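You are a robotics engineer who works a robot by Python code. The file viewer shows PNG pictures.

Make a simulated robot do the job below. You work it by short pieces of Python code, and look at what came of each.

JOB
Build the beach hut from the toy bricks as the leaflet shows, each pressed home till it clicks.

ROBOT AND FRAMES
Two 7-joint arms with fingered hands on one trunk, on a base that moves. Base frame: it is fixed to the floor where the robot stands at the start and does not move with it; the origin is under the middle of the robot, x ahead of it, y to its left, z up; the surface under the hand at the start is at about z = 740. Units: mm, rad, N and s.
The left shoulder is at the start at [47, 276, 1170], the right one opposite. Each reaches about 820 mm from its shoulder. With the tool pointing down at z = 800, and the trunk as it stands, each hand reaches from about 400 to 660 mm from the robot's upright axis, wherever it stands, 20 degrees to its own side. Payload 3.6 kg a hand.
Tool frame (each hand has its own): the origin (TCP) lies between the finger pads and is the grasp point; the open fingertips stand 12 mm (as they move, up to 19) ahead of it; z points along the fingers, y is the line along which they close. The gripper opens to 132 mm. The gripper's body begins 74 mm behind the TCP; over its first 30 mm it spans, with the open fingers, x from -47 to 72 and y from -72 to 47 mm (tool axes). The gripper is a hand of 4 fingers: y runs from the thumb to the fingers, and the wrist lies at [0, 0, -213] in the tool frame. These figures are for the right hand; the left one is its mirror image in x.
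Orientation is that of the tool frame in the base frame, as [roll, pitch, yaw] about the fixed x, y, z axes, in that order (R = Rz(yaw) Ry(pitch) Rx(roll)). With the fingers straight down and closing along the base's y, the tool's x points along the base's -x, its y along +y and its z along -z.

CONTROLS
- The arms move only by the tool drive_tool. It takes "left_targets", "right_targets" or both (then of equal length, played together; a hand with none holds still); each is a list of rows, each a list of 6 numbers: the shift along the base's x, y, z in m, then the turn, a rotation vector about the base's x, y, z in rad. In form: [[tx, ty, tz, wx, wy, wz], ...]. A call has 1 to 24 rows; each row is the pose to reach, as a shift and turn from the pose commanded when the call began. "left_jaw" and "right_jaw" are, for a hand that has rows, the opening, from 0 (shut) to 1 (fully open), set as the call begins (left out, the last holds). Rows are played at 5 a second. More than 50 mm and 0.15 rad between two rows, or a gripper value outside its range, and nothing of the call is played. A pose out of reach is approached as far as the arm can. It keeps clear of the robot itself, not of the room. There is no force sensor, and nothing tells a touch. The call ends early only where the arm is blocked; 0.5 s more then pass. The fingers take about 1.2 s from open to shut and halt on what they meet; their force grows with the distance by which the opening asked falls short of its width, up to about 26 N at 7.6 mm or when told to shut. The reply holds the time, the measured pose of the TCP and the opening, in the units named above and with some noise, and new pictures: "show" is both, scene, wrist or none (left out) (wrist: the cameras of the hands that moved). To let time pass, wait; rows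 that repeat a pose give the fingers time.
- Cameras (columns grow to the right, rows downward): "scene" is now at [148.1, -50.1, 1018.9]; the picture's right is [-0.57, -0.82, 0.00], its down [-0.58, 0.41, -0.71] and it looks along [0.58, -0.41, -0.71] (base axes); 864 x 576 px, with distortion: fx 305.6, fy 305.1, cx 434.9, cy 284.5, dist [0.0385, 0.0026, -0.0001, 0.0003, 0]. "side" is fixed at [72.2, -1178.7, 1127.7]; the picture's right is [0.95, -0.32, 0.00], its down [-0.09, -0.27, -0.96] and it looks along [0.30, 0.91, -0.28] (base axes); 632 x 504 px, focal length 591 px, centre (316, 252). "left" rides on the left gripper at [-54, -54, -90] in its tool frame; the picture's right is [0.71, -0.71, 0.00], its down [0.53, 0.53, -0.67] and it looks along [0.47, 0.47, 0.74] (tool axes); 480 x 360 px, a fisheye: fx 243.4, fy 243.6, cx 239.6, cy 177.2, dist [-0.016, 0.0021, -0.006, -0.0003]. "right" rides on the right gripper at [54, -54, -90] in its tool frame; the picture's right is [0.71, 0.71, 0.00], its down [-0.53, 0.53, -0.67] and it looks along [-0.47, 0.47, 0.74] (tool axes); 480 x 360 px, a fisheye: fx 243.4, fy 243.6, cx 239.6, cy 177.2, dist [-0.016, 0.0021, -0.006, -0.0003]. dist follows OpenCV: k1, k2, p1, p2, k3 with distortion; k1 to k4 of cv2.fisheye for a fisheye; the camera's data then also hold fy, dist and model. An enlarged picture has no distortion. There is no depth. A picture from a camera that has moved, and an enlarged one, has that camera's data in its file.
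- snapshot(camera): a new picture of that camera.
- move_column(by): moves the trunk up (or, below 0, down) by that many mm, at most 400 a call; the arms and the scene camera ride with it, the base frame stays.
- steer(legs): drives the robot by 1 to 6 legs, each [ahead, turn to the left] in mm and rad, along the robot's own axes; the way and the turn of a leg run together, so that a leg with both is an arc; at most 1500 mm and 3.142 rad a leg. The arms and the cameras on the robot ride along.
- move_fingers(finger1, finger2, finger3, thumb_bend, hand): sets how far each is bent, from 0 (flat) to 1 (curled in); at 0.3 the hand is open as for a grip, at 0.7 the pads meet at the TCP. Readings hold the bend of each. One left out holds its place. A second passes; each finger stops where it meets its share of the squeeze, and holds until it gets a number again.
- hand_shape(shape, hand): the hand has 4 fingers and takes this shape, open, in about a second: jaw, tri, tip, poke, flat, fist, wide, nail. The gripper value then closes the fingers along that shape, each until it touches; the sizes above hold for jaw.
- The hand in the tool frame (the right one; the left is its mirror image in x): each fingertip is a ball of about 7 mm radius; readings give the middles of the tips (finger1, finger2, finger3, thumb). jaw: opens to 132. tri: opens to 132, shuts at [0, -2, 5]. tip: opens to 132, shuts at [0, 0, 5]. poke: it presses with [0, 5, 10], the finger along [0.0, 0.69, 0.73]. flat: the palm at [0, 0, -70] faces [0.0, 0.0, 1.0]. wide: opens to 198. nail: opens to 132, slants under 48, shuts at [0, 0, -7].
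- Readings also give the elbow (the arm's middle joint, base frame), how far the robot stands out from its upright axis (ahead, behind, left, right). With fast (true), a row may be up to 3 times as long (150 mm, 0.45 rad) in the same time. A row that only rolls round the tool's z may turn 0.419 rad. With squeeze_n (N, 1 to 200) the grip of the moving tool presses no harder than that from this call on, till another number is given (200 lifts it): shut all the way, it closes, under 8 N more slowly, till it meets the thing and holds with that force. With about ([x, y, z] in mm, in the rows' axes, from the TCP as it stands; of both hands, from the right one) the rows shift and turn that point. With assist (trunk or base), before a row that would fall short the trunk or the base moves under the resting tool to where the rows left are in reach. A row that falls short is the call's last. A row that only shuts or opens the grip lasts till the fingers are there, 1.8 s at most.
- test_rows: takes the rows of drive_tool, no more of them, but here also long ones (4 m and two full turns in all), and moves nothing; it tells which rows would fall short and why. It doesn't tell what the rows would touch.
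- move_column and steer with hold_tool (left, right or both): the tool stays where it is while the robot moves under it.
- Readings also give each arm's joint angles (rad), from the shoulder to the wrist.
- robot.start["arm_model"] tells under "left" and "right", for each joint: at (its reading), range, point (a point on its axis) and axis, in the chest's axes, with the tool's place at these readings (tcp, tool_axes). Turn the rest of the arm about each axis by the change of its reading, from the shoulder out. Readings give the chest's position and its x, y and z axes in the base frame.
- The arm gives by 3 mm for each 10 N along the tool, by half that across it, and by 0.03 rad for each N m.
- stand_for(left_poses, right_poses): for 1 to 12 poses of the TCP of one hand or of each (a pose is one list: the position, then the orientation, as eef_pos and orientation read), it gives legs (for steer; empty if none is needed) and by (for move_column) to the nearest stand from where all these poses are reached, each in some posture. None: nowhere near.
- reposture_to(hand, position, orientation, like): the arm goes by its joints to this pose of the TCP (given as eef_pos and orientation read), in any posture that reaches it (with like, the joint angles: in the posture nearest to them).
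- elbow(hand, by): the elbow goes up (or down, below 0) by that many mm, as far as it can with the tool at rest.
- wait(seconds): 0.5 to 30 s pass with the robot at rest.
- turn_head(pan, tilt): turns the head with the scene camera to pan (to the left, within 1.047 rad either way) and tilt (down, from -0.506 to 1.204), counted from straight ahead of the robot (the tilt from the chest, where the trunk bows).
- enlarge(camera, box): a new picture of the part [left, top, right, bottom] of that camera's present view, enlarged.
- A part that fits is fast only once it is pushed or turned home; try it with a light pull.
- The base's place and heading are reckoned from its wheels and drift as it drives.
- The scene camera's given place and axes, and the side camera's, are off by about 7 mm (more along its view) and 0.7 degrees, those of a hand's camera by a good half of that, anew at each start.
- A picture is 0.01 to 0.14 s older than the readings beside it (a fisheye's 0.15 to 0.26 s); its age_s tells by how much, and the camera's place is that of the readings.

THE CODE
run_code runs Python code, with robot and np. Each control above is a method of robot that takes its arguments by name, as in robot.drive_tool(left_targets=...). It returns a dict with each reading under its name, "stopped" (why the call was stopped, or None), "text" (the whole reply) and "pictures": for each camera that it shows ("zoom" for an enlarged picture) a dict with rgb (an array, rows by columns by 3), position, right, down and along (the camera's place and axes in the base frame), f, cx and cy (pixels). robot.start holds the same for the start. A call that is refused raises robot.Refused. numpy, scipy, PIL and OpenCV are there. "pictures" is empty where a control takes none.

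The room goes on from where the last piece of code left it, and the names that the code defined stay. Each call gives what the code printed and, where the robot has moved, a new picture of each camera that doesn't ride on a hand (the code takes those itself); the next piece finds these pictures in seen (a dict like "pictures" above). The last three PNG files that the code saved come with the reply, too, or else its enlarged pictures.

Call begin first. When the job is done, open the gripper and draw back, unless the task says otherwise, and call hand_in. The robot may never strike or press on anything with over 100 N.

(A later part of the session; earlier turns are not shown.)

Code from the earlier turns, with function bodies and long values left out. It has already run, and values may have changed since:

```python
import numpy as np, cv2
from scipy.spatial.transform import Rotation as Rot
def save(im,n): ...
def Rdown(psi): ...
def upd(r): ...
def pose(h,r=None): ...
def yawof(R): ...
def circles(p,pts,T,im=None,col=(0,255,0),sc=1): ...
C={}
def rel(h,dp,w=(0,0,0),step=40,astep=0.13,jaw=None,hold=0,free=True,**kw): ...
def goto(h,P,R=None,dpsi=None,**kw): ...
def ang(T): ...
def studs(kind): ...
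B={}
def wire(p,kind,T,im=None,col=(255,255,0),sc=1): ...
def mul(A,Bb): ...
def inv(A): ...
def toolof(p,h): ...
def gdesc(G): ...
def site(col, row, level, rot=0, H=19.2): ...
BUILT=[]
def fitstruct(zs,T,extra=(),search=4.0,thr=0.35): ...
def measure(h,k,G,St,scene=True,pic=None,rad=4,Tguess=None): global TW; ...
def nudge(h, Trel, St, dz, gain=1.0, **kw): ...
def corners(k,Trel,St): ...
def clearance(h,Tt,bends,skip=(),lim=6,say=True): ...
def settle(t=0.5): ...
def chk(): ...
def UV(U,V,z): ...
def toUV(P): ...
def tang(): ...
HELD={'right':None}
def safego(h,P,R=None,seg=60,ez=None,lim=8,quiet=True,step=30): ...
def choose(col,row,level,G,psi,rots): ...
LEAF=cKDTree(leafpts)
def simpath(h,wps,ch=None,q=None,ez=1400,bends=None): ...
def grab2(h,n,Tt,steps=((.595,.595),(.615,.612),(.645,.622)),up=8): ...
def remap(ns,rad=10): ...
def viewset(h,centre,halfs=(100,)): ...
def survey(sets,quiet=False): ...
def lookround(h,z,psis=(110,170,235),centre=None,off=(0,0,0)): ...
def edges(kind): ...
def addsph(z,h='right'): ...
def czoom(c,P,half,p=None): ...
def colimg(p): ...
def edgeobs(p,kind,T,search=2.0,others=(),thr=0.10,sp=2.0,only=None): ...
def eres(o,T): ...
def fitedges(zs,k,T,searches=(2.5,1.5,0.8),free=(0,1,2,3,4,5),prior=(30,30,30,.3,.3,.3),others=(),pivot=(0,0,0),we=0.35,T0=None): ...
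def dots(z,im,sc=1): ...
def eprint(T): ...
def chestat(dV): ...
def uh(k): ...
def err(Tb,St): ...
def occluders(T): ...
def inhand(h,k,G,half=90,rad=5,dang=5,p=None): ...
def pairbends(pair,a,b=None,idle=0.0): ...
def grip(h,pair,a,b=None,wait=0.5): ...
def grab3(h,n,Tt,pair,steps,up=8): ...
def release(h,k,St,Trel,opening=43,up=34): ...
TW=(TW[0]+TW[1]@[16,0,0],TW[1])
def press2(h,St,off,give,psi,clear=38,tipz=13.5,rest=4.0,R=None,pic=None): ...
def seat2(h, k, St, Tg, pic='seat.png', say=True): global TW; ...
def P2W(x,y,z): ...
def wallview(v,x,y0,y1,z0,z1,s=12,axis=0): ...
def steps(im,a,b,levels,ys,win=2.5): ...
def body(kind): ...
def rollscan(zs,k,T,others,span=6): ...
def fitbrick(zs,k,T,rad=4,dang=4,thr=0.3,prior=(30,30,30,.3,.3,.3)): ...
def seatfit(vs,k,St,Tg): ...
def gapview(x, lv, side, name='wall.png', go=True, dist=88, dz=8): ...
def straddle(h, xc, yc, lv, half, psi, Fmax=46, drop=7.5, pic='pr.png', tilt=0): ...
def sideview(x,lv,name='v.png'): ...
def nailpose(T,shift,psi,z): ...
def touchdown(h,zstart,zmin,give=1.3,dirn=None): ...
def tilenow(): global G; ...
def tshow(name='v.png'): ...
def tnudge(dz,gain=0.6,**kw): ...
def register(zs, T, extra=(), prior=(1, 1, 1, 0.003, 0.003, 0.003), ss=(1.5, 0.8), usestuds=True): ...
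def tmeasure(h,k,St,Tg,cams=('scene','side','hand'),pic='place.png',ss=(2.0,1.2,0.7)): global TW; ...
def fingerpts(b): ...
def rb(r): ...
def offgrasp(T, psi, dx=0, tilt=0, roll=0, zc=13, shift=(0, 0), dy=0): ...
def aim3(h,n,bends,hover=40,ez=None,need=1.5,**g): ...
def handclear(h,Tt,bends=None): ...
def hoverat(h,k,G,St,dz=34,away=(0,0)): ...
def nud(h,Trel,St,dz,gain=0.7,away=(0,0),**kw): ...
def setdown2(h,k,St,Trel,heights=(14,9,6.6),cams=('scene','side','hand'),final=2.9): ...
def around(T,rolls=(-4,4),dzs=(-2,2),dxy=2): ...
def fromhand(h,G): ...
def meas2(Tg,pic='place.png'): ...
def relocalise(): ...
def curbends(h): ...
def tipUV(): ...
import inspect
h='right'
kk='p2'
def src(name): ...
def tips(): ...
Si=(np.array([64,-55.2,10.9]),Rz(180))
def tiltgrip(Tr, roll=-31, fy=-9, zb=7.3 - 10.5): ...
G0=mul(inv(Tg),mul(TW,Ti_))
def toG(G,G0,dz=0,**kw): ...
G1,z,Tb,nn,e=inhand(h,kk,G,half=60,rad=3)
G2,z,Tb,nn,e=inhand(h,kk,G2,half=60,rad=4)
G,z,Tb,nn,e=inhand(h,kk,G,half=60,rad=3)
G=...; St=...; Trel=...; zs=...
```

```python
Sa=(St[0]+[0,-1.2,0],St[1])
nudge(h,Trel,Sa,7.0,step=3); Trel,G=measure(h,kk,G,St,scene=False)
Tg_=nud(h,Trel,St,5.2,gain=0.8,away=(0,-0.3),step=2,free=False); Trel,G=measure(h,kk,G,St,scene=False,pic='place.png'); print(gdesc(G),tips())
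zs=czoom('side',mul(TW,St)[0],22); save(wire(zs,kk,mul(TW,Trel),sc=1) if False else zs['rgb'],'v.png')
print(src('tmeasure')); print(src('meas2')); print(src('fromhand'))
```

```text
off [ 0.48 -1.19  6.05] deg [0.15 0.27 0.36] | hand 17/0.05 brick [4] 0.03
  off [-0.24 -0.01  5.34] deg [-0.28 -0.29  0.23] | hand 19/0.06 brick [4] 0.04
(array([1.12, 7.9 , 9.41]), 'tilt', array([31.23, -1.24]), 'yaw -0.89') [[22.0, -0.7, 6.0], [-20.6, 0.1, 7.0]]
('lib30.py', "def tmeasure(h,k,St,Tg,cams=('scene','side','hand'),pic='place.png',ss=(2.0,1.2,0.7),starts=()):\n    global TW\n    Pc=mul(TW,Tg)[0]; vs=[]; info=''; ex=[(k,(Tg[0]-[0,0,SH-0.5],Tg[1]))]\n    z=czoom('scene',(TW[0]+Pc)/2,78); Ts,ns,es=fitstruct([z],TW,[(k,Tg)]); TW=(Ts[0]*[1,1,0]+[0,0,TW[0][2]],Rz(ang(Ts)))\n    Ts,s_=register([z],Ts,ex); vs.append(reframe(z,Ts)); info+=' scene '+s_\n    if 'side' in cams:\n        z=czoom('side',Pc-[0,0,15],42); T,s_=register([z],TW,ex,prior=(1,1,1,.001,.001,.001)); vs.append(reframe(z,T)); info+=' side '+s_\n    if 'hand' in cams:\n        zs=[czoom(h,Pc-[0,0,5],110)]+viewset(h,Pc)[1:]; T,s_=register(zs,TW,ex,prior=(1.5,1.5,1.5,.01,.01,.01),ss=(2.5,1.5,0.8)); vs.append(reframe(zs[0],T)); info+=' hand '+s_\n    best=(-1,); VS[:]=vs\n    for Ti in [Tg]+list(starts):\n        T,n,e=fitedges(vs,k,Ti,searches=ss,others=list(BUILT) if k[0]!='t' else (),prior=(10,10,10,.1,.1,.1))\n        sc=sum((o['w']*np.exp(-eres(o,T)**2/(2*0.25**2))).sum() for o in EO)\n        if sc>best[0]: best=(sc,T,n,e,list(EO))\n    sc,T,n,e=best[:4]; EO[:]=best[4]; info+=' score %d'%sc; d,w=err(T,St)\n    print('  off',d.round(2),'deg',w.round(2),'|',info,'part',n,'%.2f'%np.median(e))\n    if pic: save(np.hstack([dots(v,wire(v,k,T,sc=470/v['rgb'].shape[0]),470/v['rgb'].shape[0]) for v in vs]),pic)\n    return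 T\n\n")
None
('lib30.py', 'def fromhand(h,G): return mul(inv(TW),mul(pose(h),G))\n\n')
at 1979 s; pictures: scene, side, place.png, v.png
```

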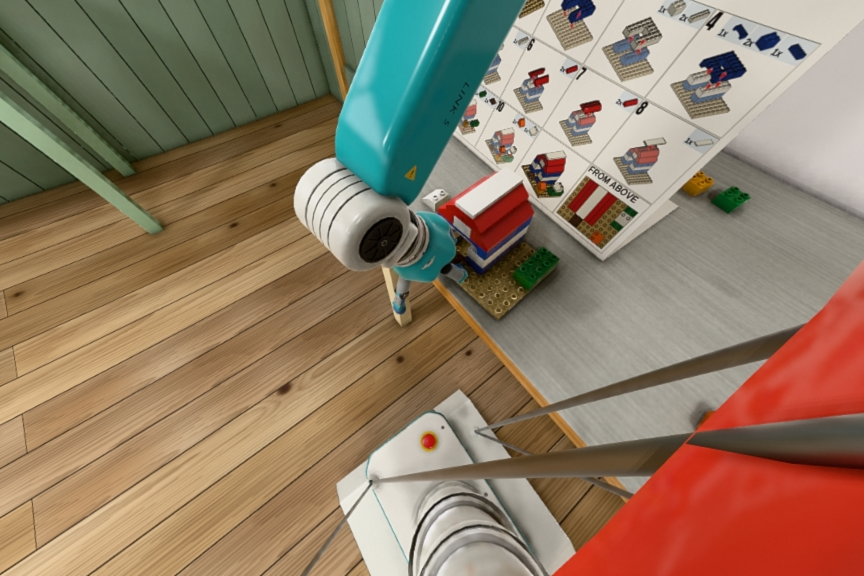

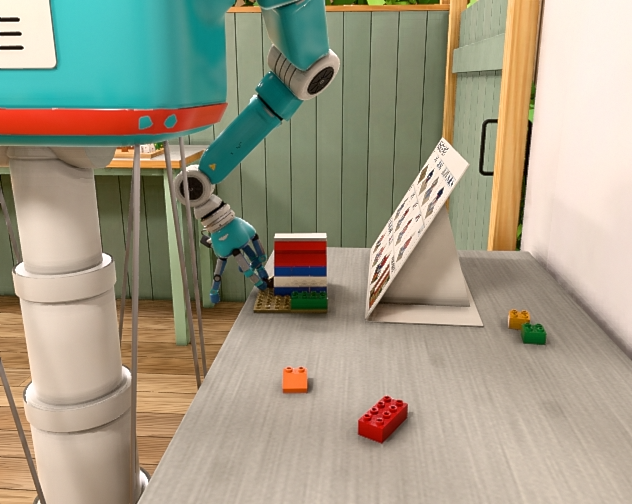

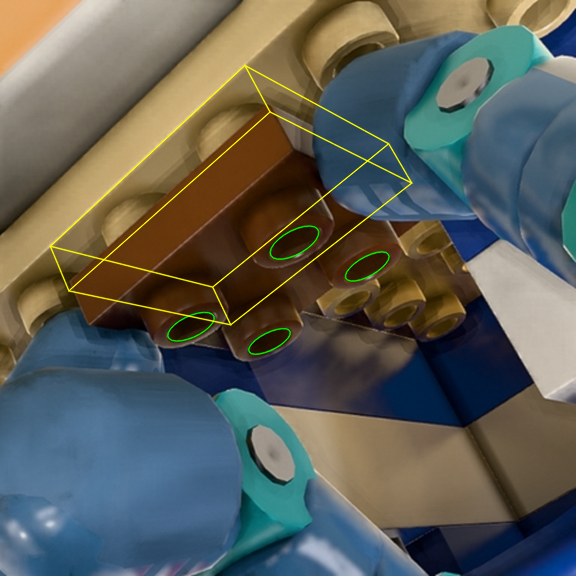

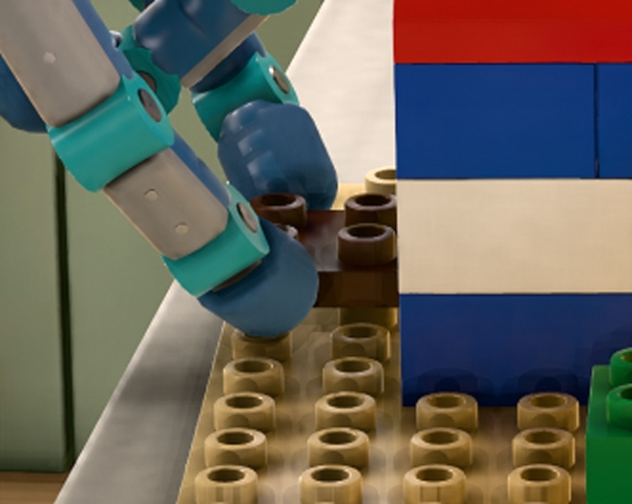

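```python
rel(h,TW[1]@[0.15,0,-1.5],step=1.5,free=False,hold=1); settle(); Trel,G=measure(h,kk,G,St,scene=False,pic='place.png'); print(gdesc(G),tips(),pose(h)[0]-C[h][0])
zs=czoom('side',mul(TW,St)[0],22); save(zs['rgb'],'v.png')
```

```text
off [-0.25 -0.86  4.39] deg [ 3.04 -2.45  0.16] | hand 18/0.02 brick [4] 0.05
(array([1.39, 7.04, 9.51]), 'tilt', array([28.34, -3.48]), 'yaw -1.91') [[19.1, 0.7, 6.1], [-20.4, 0.4, 5.8]] [ 0.61236242 -1.01957983 -0.28232348]
at 1980 s; pictures: scene, side, place.png, v.png
```

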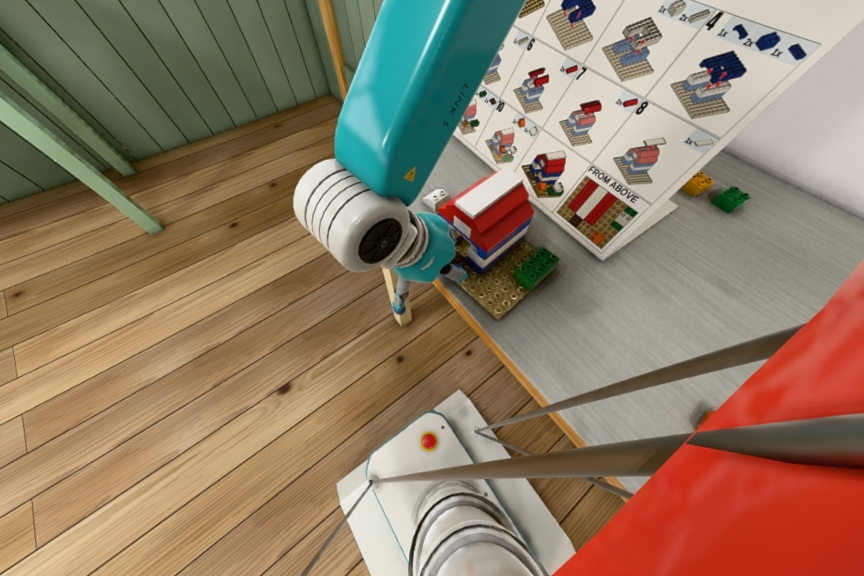

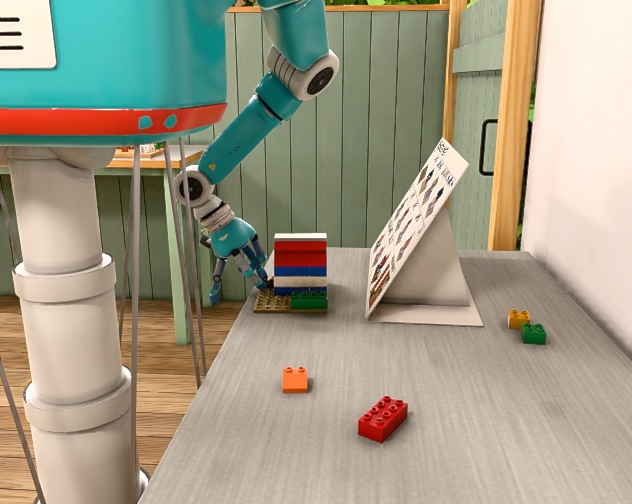

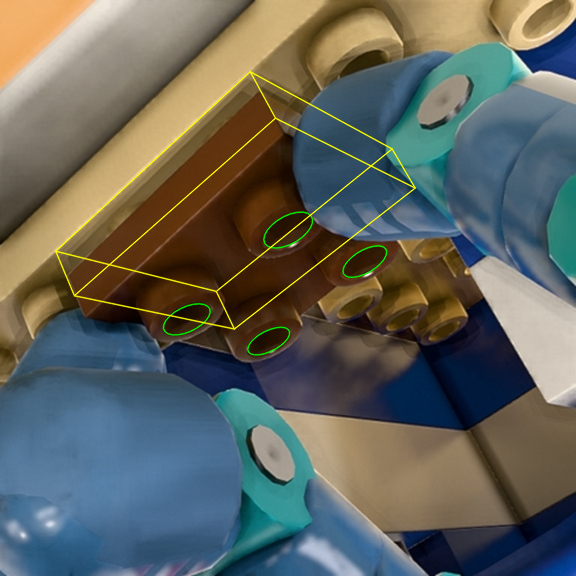

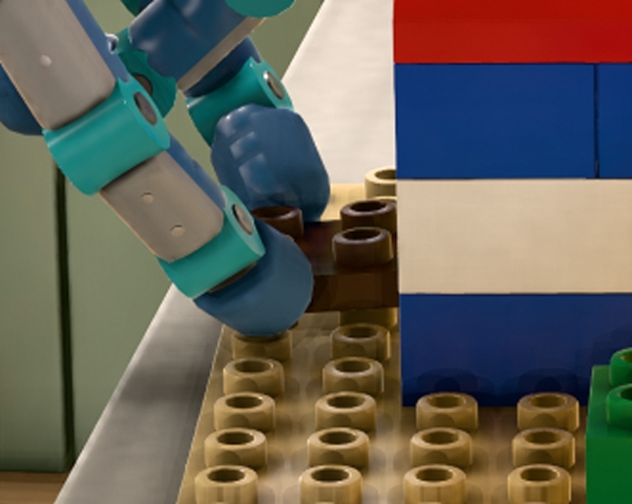

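```python
rel(h,[0,0,0.6],step=1,free=False,squeeze_n=200)
r=grip(h,'x',rb(27)); print(tips()); HELD[h]=None
rel(h,[0,0,9],step=3,free=False); settle()
Trel,_=measure(h,kk,None,St,scene=False,Tguess=Trel,pic='place.png'); print(corners(kk,Trel,St))
zs=czoom('side',mul(TW,St)[0],22); save(zs['rgb'],'v.png')
```

```text
[[28.7, 0.2, 4.7], [-28.0, -0.4, 5.2]]
  off [-0.07 -0.19  3.99] deg [ 3.65 -2.    0.25] | hand 20/0.05 brick [4] 0.01
{'RB': 4.75, 'RF': 3.73, 'LB': 4.19, 'LF': 3.17}
at 1984 s; pictures: scene, side, place.png, v.png
```

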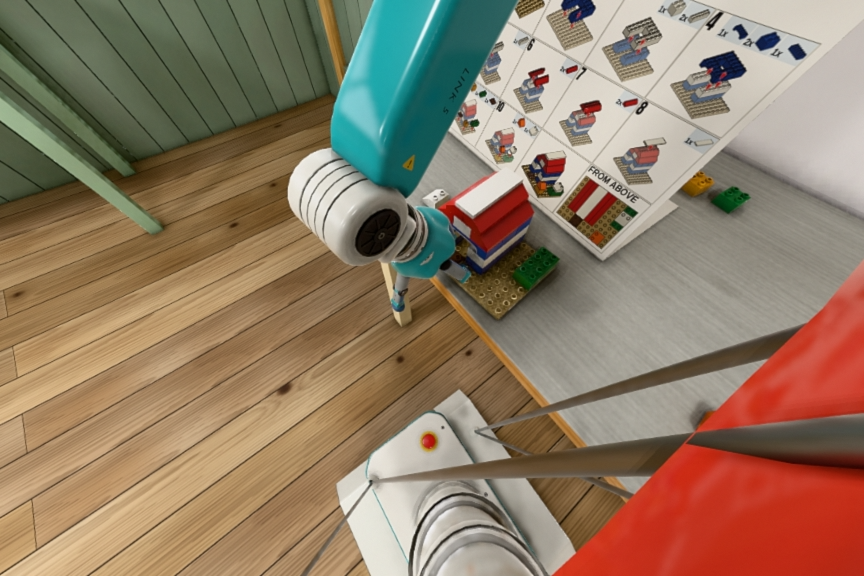

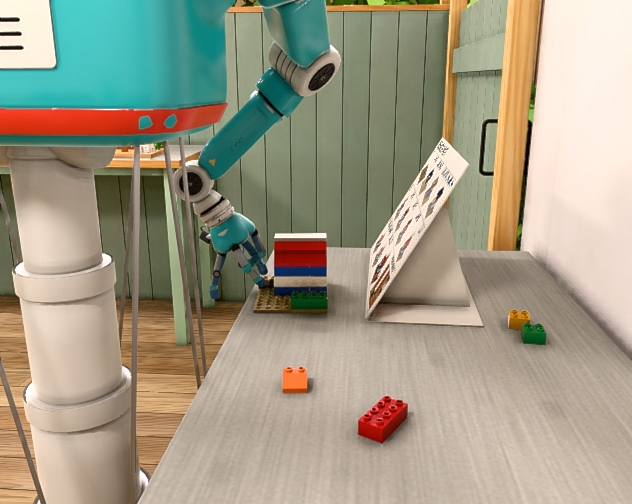

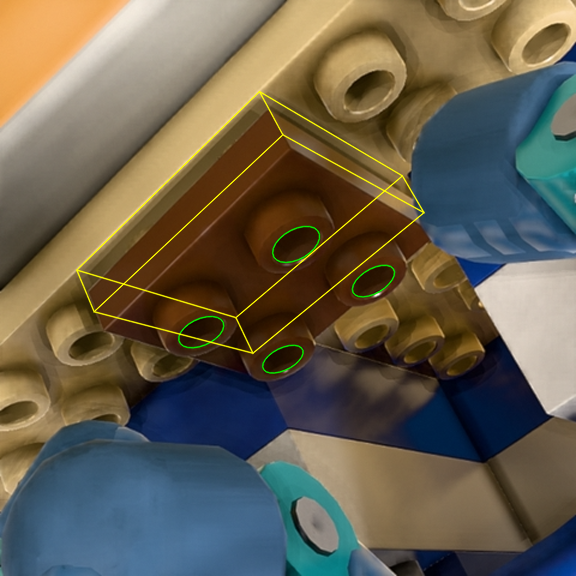

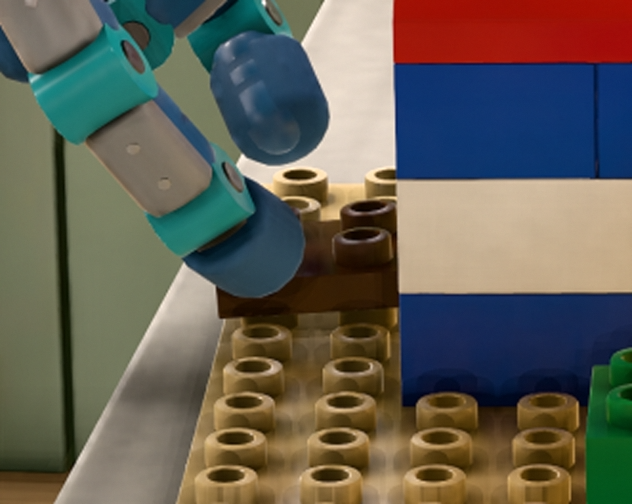

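```python
def tiltpose(c,roll):
    R=Rdown(ang(TW)+360)@Rot.from_euler('x',roll,degrees=True).as_matrix()
    return (TW[0]+TW[1]@np.array(c)-R@[0,0,5.2],R)
for roll in (-31,-35,-38,-42):
    for zz in (10.4+9.5,6.4+9):
        Tq=tiltpose([-24,-48,zz],roll); res=clearance(h,Tq,[0.7,1.0,0.7,0.0],say=False); print(roll,zz,res['f2'],res['f1'],res['th'],res['palm'])
    res=clearance(h,Tq,[0.7]*4,say=False); print('   shut',res)
simpath(h,[tiltpose([-24,-60,40],-38),tiltpose([-24,-48,10],-38)],ez=1150,bends=[0.7,1,0.7,0])
```

```text
-31 19.9 (3.7, 'built10') (9.7, 'built4') (49.9, 'table') (27.6, 'built15')
-31 15.4 (3.7, 'built10') (6.8, 'plate') (49.2, 'table') (25.9, 'built15')
   shut {'f1': (6.8, 'plate'), 'f2': (-3.2, 'built8'), 'f3': (6.8, 'plate'), 'th': (2.6, 'plate'), 'palm': (25.9, 'built15'), 'cam': (93.3, 'table')}
-35 19.9 (7.0, 'built10') (9.6, 'built4') (47.4, 'table') (33.1, 'built15')
-35 15.4 (7.0, 'built10') (6.8, 'plate') (47.0, 'table') (31.8, 'built15')
   shut {'f1': (6.8, 'plate'), 'f2': (-1.7, 'built8'), 'f3': (6.8, 'plate'), 'th': (2.2, 'plate'), 'palm': (31.8, 'built15'), 'cam': (90.6, 'table')}
-38 19.9 (9.5, 'built10') (9.5, 'built4') (45.7, 'table') (37.3, 'built15')
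-38 15.4 (9.5, 'built10') (6.9, 'plate') (45.4, 'table') (36.2, 'built15')
   shut {'f1': (6.9, 'plate'), 'f2': (-0.5, 'built8'), 'f3': (6.9, 'plate'), 'th': (2.0, 'plate'), 'palm': (36.2, 'built15'), 'cam': (88.5, 'table')}
-42 19.9 (12.8, 'built10') (9.4, 'built4') (42.9, 'table') (42.9, 'built15')
-42 15.4 (12.8, 'built10') (7.0, 'plate') (42.9, 'table') (42.1, 'built15')
   shut {'f1': (7.0, 'plate'), 'f2': (1.1, 'built8'), 'f3': (7.0, 'plate'), 'th': (1.7, 'plate'), 'palm': (42.1, 'built15'), 'cam': (85.8, 'table')}
   [333. -13. 794.] miss 0.0 elbow [ 422.  -33. 1150.] [ 1.15  0.25 -1.95  1.46 -2.02  1.56 -0.  ] arm 220 hand (24, 'f3-hut+4')
   [345. -12. 764.] miss 0.0 elbow [ 404.  -33. 1150.] [ 1.18  0.19 -2.1   1.36 -1.95  1.41  0.  ] arm 214 hand (14, 'f2-hut+4')
at 1984 s; pictures: none, as the robot has not moved
```

```python
Tq=tiltpose([-24,-52,34],-38); safego(h,Tq[0],Tq[1],step=6)
r=grip(h,'x',0.69); r=grip(h,'x',0.71); print(tips())
Tq=tiltpose([-24,-48,24],-38); safego(h,Tq[0],Tq[1],step=4); settle()
def ballin(Trel):
    # where the middle between the two tips is, in the plate frame, by the hand camera
    G_=mul(inv(pose(h)),mul(TW,Trel)); G_,z,Tb,nn,e=inhand(h,kk,G_,half=60,rad=3); Ti=mul(Trel,inv(G_)); return Ti[0]+Ti[1]@[0,0,5.2],nn,z,Tb
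b,nn,z,Tb=ballin(Trel); print(b,nn)
save(dots(z,wire(z,kk,Tb,circles(z,studs(kk),Tb,sc=1.5),sc=1.5),1.5),'pick.png')
zs=czoom('side',mul(TW,St)[0],22); save(zs['rgb'],'v.png')
```

```text
at [341. -12. 788.] elbow z 1163.7 arm 227 hand (16, 'f3-hut+4') q [ 1.22  0.23 -2.06  1.47 -1.95  1.47  0.03]
[[6.1, -0.1, 5.3], [-6.2, 0.5, 5.1]]
  at [345. -12. 778.] elbow z 1161.9 arm 218 hand (14, 'f2-hut+4') q [ 1.2   0.23 -2.07  1.44 -1.96  1.45  0.02]
[-19.75200095 -42.859379    21.14671128] 2
at 1990 s; pictures: scene, side, pick.png, v.png
```

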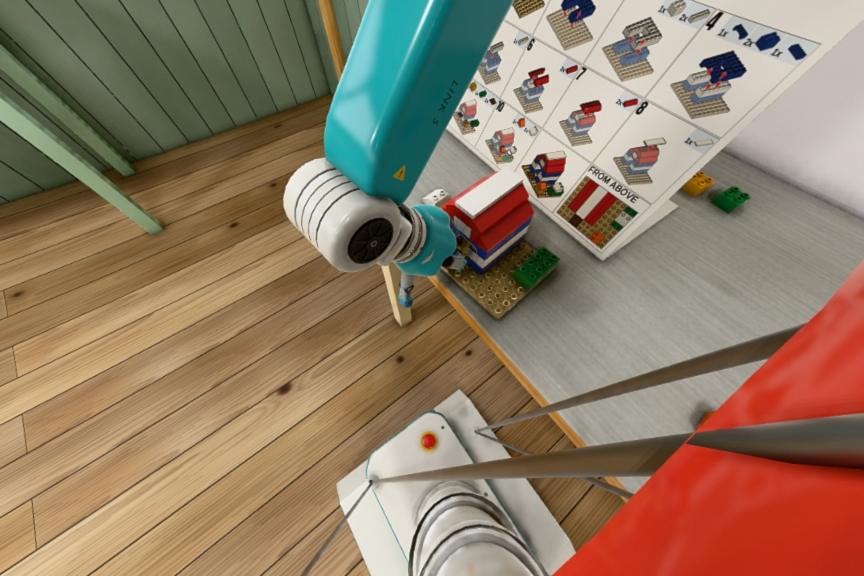

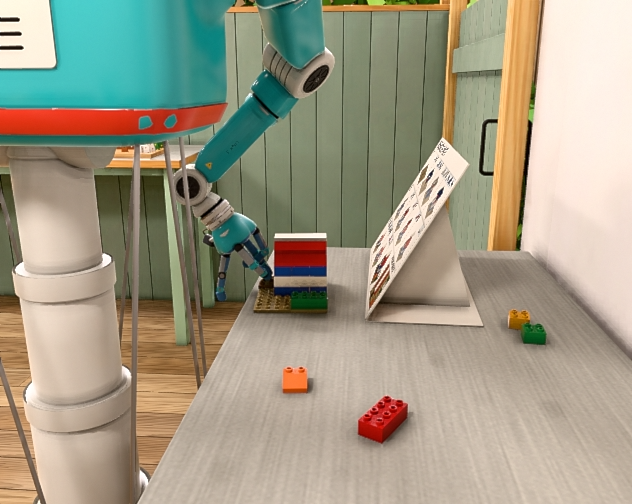

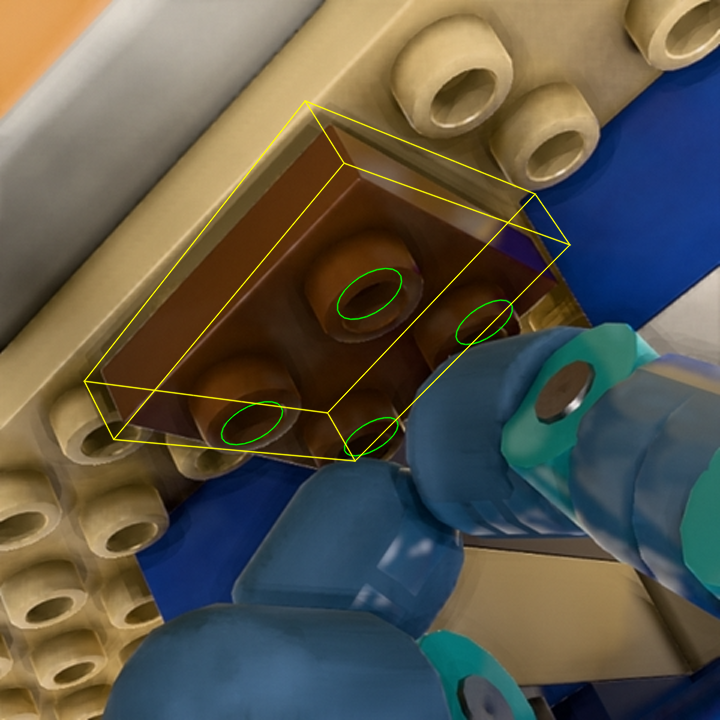

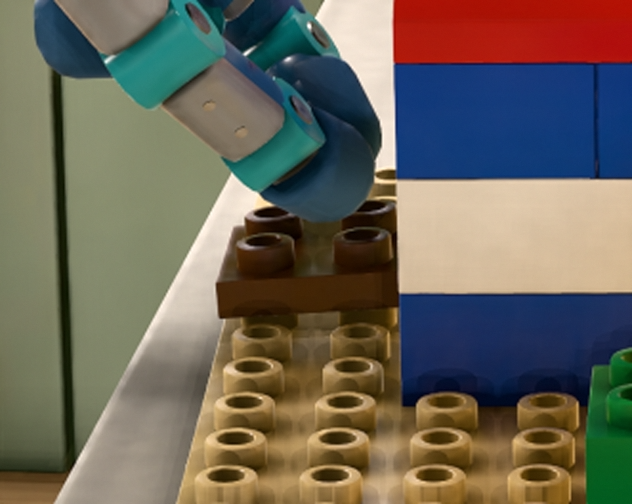

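```python
zs_=viewset(h,P2W(-24,-48,0)); Tp_,n2,e2=fitstruct(zs_,TW,[(kk,Trel)]); 
b=mul(inv(Tp_),toolof(zs_[0],h)); print('ball by hand camera',(b[0]+b[1]@[0,0,5.2]).round(2),n2,e2)
bx=(b[0]+b[1]@[0,0,5.2])
rel(h,TW[1]@[-(bx[0]+24)*0.8,-1.5,0],step=2,free=False); settle()
P0=C[h][0].copy(); ims=[]; z0=pose(h)[0][2]
for dz,dy in ((-4,0),(-7,0.5),(-10,1.0),(-13,1.5)):
    r=goto(h,P0+TW[1]@[0,dy,dz],step=2,free=False,hold=2); p=pose(h)[0]
    print(dz,((p-P0)@TW[1]).round(1),r['stopped'],tips())
    ims.append(czoom('side',mul(TW,St)[0],22)['rgb'][150:400,150:470])
    if r['stopped']: break
goto(h,P0,step=4,free=False); settle()
save(np.hstack(ims),'v.png')
rel(h,TW[1]@[0,-3,8],step=4); grip(h,'x',rb(30)); settle()
Trel,_=measure(h,kk,None,St,scene=False,Tguess=(St[0]+[0,0,1],St[1]),pic='place.png'); print(corners(kk,Trel,St))
```

```text
ball by hand camera [-24.06 -47.48  23.3 ] 41 0.03824461424697104
-4 [-0.   0.5 -5. ] None [[6.1, -0.1, 5.3], [-6.2, 0.5, 5.1]]
-7 [-0.7  1.2 -7.7] None [[6.1, -0.1, 5.3], [-6.2, 0.5, 5.1]]
-10 [-0.6  0.6 -9. ] None [[5.2, 0.0, 3.8], [-4.6, 0.7, 4.3]]
-13 [  0.2   1.7 -11.1] None [[5.2, 0.0, 3.8], [-4.8, -0.2, 3.7]]
  off [-0.11 -0.22  2.87] deg [ 0.82 -0.45  0.28] | hand 27/0.04 brick [4] 0.03
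{'RB': 3.05, 'RF': 2.82, 'LB': 2.92, 'LF': 2.69}
at 2000 s; pictures: scene, side, v.png, place.png
```

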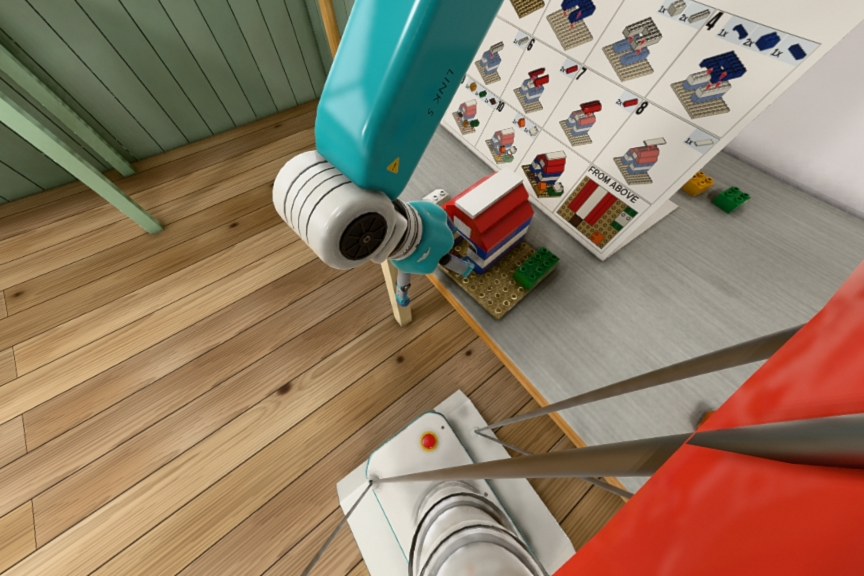

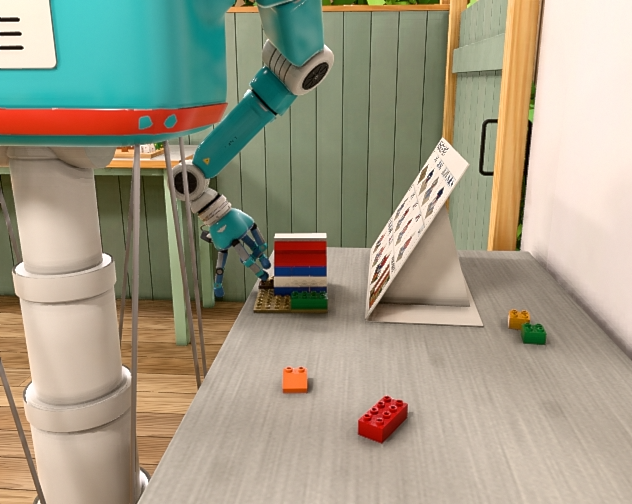

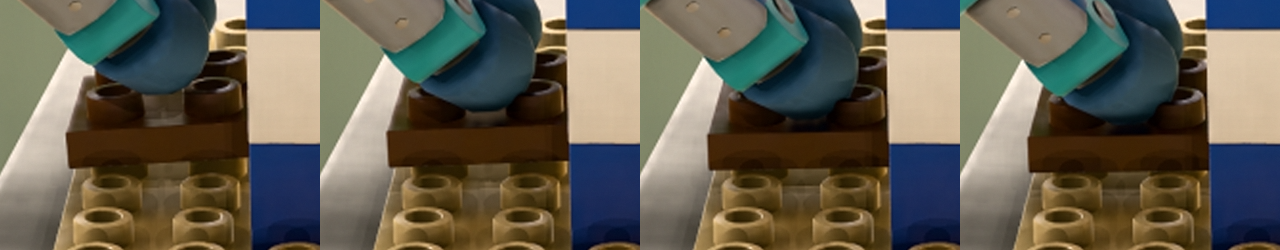

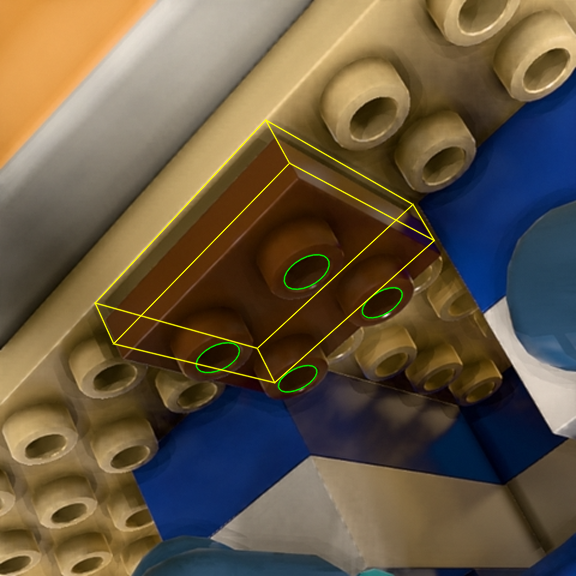

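```python
r=grip(h,'x',0.69); r=grip(h,'x',0.71); print(tips())
goto(h,P0,step=4); settle(); ims=[]
for dz,dy in ((-9,0.5),(-13,1.2),(-16,1.8),(-19,2.4),(-22,3.0)):
    r=goto(h,P0+TW[1]@[0,dy,dz],step=2,free=False,hold=2); p=pose(h)[0]
    print(dz,((p-P0)@TW[1]).round(1),r['stopped'],tips())
    ims.append(czoom('side',mul(TW,St)[0],22)['rgb'][150:400,150:470])
    if r['stopped'] or np.abs(np.array(tips())[:,2]).min()<0.3 or (p-P0)[2]-dz>8: break
goto(h,P0,step=4,free=False); settle()
save(np.hstack(ims),'v.png')
rel(h,TW[1]@[0,-3,8],step=4); grip(h,'x',rb(30)); settle()
Trel,_=measure(h,kk,None,St,scene=False,Tguess=(St[0]+[0,0,1],St[1]),pic='place.png'); print(corners(kk,Trel,St))
```

```text
[[5.9, 0.7, 5.0], [-6.1, 0.2, 5.0]]
-9 [-0.4 -0.3 -9.3] None [[6.5, -0.5, 4.3], [-6.1, 0.1, 3.3]]
-13 [ -0.8   1.4 -10.3] None [[5.2, 0.2, 4.2], [-5.0, 0.4, 3.7]]
-16 [  1.1   1.1 -12.6] None [[6.4, -0.2, 3.9], [-3.0, 0.3, 5.1]]
-19 [  1.5   1.  -13. ] None [[4.4, -0.3, 3.9], [-3.8, 0.1, 4.1]]
-22 [  0.8   1.4 -13.6] None [[5.2, 0.2, 4.1], [-3.1, 0.5, 4.6]]
  off [-0.3  -0.58  0.38] deg [-0.11  0.05  0.32] | hand 33/0.04 brick [3] 0.00
{'RB': 0.35, 'RF': 0.38, 'LB': 0.37, 'LF': 0.4}
at 2016 s; pictures: scene, side, v.png, place.png
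```

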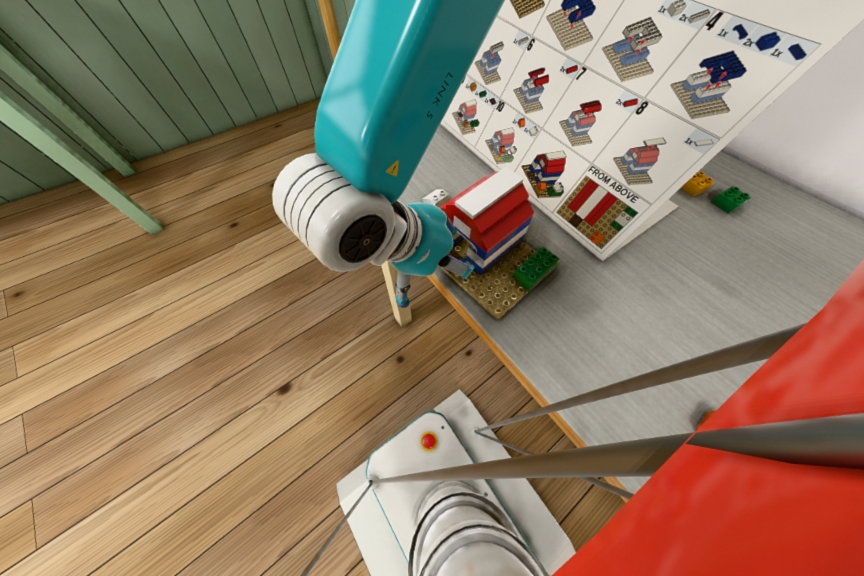

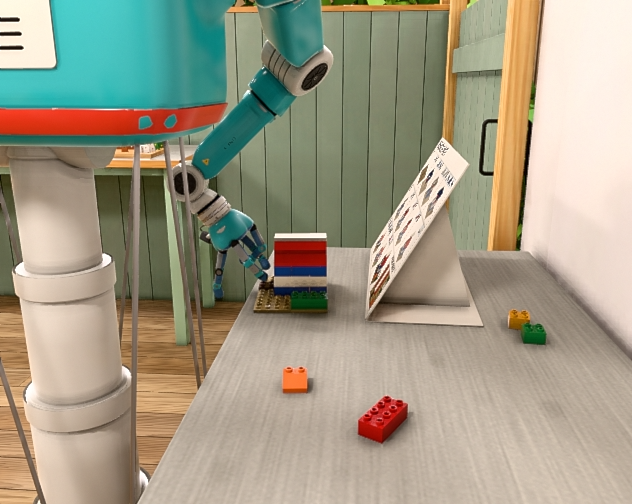

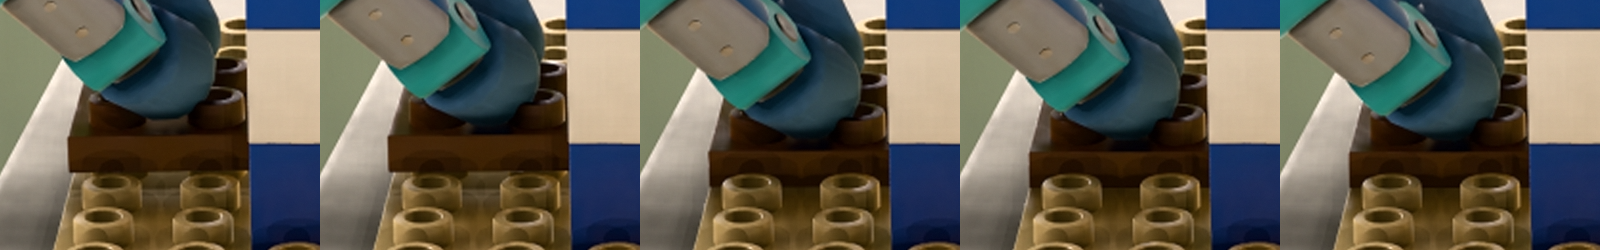

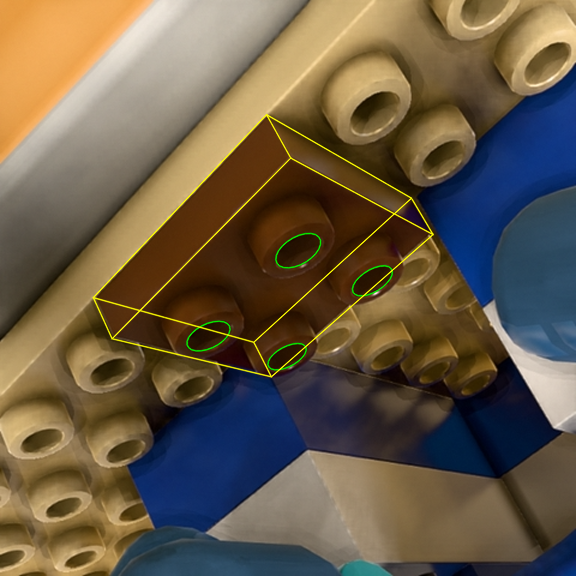

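```python
z=czoom(h,P2W(-24,-62,-2),32); save(cv2.resize(z['rgb'],None,fx=2,fy=2,interpolation=cv2.INTER_CUBIC),'a.png')
BUILT.append((kk,St))
safego(h,C[h][0]+TW[1]@[0,-25,30],step=10)
safego(h,P2W(130,-90,90),seg=35,step=20)
z=czoom('scene',P2W(-24,-48,0),40); save(z['rgb'],'b.png')
relocalise(); print(B.keys()); print({k:(toUV(v[1][0]).round(0),round(ang(v[1])-tang(),1)) for k,v in B.items()})
```

```text
at [315. -14. 815.] elbow z 1178.6 arm 256 hand (20, 'f3-hut+4') q [ 1.27  0.21 -2.01  1.51 -1.9   1.52  0.05]
  at [ 320. -168.  839.] elbow z 1156.3 arm 248 hand (42, 'f3-hut+4') q [ 1.2   0.16 -2.06  1.96 -1.93  1.67  0.56]
Traceback (most recent call last):
  File "code219", line 6, in <module>
    relocalise(); print(B.keys()); print({k:(toUV(v[1][0]).round(0),round(ang(v[1])-tang(),1)) for k,v in B.items()})
    ~~~~~~~~~~^^
TypeError: 'NoneType' object is not subscriptable
at 2021 s; pictures: scene, side, a.png, b.png
```

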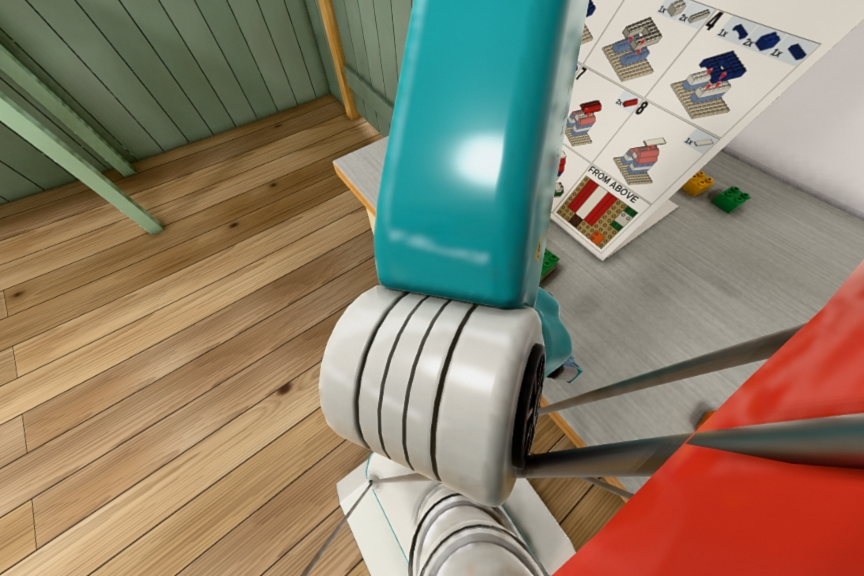

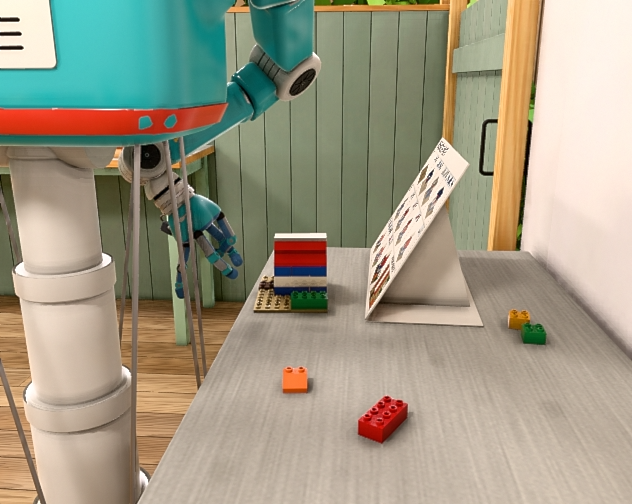

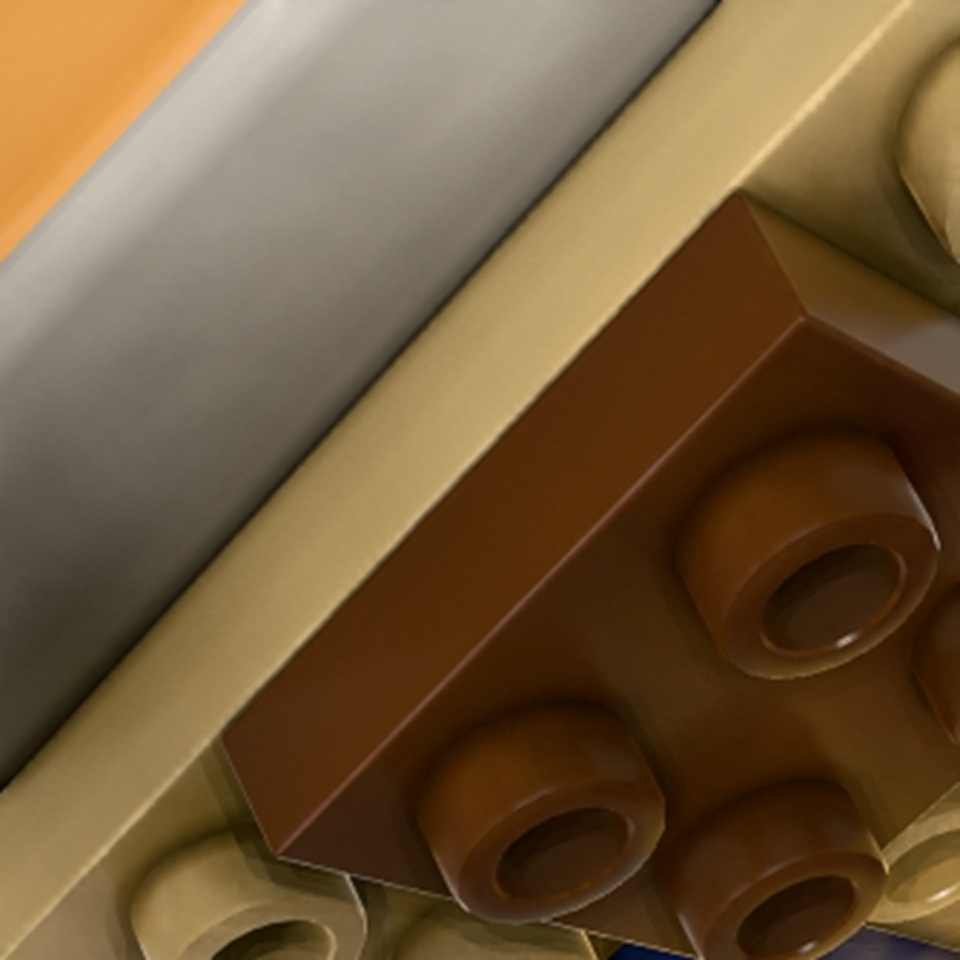

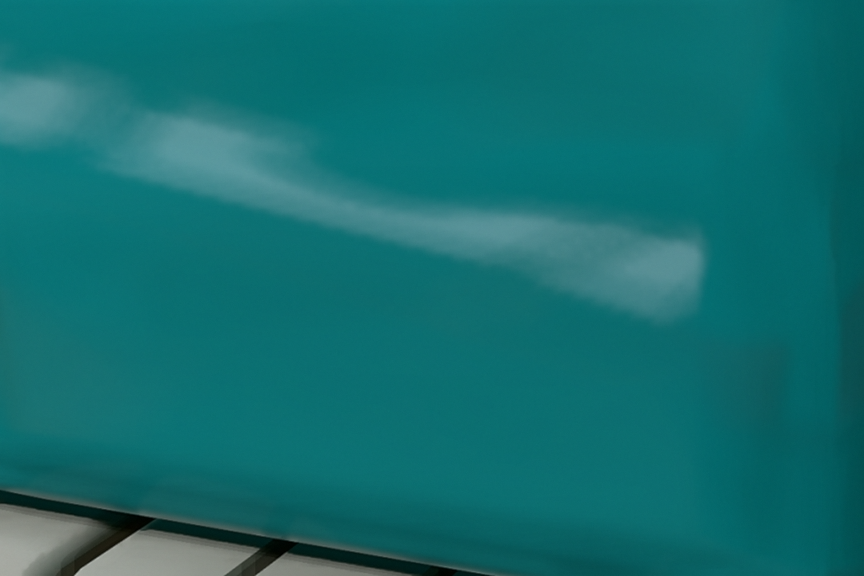

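```python
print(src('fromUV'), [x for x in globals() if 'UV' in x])
safego(h,P2W(200,-60,110),Rdown(254),seg=35,step=20,ez=1150)
upd(robot.hand_shape(shape='jaw',hand=h))
relocalise(); print({k:(toUV(v[1][0]).round(0),round(ang(v[1])-tang(),1)) for k,v in B.items()})
z=czoom('scene',P2W(-24,-48,0),40); save(z['rgb'],'b.png')
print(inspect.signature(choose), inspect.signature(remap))
```

```text
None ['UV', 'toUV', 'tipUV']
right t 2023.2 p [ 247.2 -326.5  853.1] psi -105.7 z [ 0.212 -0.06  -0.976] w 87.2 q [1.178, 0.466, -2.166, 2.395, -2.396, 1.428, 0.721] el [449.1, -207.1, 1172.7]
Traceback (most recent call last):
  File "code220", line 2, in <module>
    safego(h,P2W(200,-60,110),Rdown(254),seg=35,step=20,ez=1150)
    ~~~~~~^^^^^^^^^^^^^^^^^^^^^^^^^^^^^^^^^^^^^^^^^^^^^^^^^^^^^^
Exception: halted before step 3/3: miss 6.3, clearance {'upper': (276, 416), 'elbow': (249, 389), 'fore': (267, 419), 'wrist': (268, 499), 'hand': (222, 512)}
at 2023 s; pictures: scene, side
```

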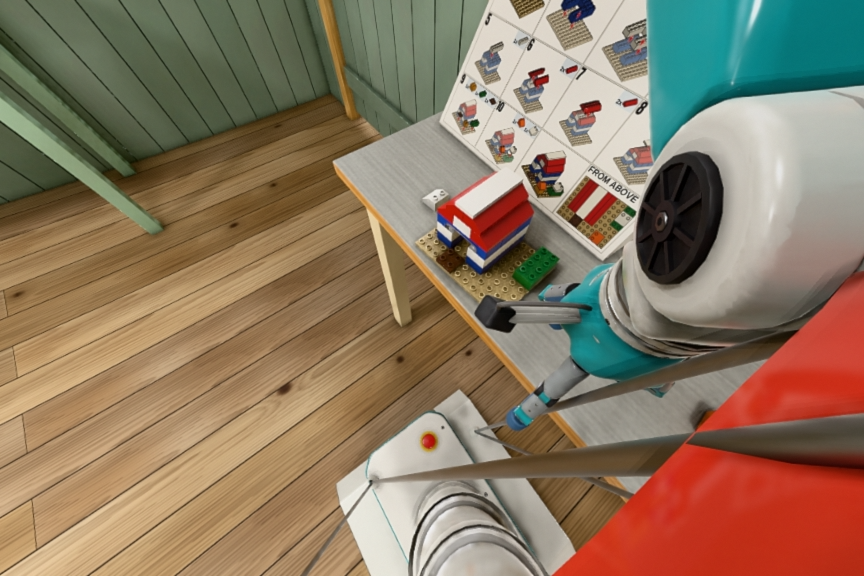

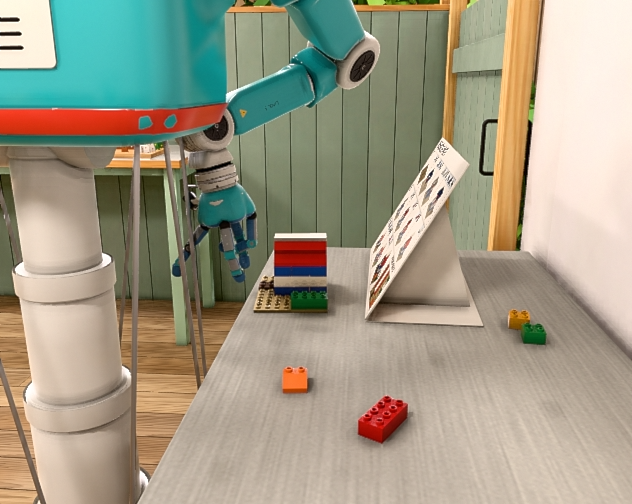

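```python
relocalise(); print({k:(toUV(v[1][0]).round(0),round(ang(v[1])-tang(),1)) for k,v in B.items()})
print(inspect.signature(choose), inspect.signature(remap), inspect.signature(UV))
L=toUV(LEAF.data); print(L.min(0),L.max(0)); top=L[L[:,2]>L[:,2].max()-5]; print(top.min(0),top.max(0))
n='y2'; kk,T=B[n]
for psi in (254,164,344):
    Tt=offgrasp(T,psi); print('psi',psi,yawof(Tt[1]))
    simpath(h,[(UV(420,-260,825),Rdown(254)),(UV(560,-320,830),Rdown(254)),(UV(760,-300,850),Tt[1]),(Tt[0]+[0,0,90],Tt[1]),Tt],ez=1200,bends=[0,0.5,0,0.5])
```

```text
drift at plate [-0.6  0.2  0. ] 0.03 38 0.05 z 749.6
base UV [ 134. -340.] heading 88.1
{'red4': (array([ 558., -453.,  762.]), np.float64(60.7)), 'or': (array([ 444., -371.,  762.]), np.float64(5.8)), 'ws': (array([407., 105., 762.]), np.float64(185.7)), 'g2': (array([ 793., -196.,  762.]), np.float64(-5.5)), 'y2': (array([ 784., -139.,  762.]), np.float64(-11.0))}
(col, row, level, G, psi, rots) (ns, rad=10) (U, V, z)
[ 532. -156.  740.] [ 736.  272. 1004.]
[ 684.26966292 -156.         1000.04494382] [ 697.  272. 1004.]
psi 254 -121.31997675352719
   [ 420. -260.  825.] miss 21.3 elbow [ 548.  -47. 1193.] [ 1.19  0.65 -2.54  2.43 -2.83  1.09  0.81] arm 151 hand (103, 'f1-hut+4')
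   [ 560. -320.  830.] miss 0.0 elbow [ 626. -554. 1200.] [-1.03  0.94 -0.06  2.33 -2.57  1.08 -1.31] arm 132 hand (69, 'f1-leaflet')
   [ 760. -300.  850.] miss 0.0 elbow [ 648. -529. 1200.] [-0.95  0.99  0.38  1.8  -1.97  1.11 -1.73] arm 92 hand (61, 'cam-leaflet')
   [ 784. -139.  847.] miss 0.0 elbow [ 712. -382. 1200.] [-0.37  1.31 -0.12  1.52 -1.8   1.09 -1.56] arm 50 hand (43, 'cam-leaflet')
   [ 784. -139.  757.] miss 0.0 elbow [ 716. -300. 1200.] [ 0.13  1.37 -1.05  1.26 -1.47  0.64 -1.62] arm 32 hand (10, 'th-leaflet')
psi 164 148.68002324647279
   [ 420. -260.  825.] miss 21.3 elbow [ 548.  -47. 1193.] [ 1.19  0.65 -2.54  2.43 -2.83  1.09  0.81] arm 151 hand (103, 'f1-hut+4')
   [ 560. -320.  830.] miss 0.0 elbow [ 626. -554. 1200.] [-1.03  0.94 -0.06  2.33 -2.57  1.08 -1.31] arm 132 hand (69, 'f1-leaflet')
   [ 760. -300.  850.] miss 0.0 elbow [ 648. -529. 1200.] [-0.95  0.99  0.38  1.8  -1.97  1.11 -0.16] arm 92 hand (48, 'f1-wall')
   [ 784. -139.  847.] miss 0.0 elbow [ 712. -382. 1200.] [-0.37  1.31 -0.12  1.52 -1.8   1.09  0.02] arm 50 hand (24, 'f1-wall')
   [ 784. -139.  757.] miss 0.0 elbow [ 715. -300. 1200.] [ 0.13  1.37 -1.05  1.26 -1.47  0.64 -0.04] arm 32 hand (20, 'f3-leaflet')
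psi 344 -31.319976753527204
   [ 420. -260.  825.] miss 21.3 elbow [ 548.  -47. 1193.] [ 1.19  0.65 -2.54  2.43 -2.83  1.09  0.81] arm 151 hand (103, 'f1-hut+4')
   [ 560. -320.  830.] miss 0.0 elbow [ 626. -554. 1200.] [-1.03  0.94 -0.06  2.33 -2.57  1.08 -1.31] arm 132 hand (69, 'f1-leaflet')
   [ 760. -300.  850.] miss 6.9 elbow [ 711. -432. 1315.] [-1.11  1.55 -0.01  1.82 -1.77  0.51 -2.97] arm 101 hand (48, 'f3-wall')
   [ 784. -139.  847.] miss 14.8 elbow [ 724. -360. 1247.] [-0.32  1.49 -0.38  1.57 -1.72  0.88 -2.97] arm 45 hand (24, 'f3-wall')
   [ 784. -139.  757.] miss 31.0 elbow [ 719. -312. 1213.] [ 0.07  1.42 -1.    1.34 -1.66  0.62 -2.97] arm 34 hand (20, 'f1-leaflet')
at 2023 s; pictures: 3988_zoom.png
```

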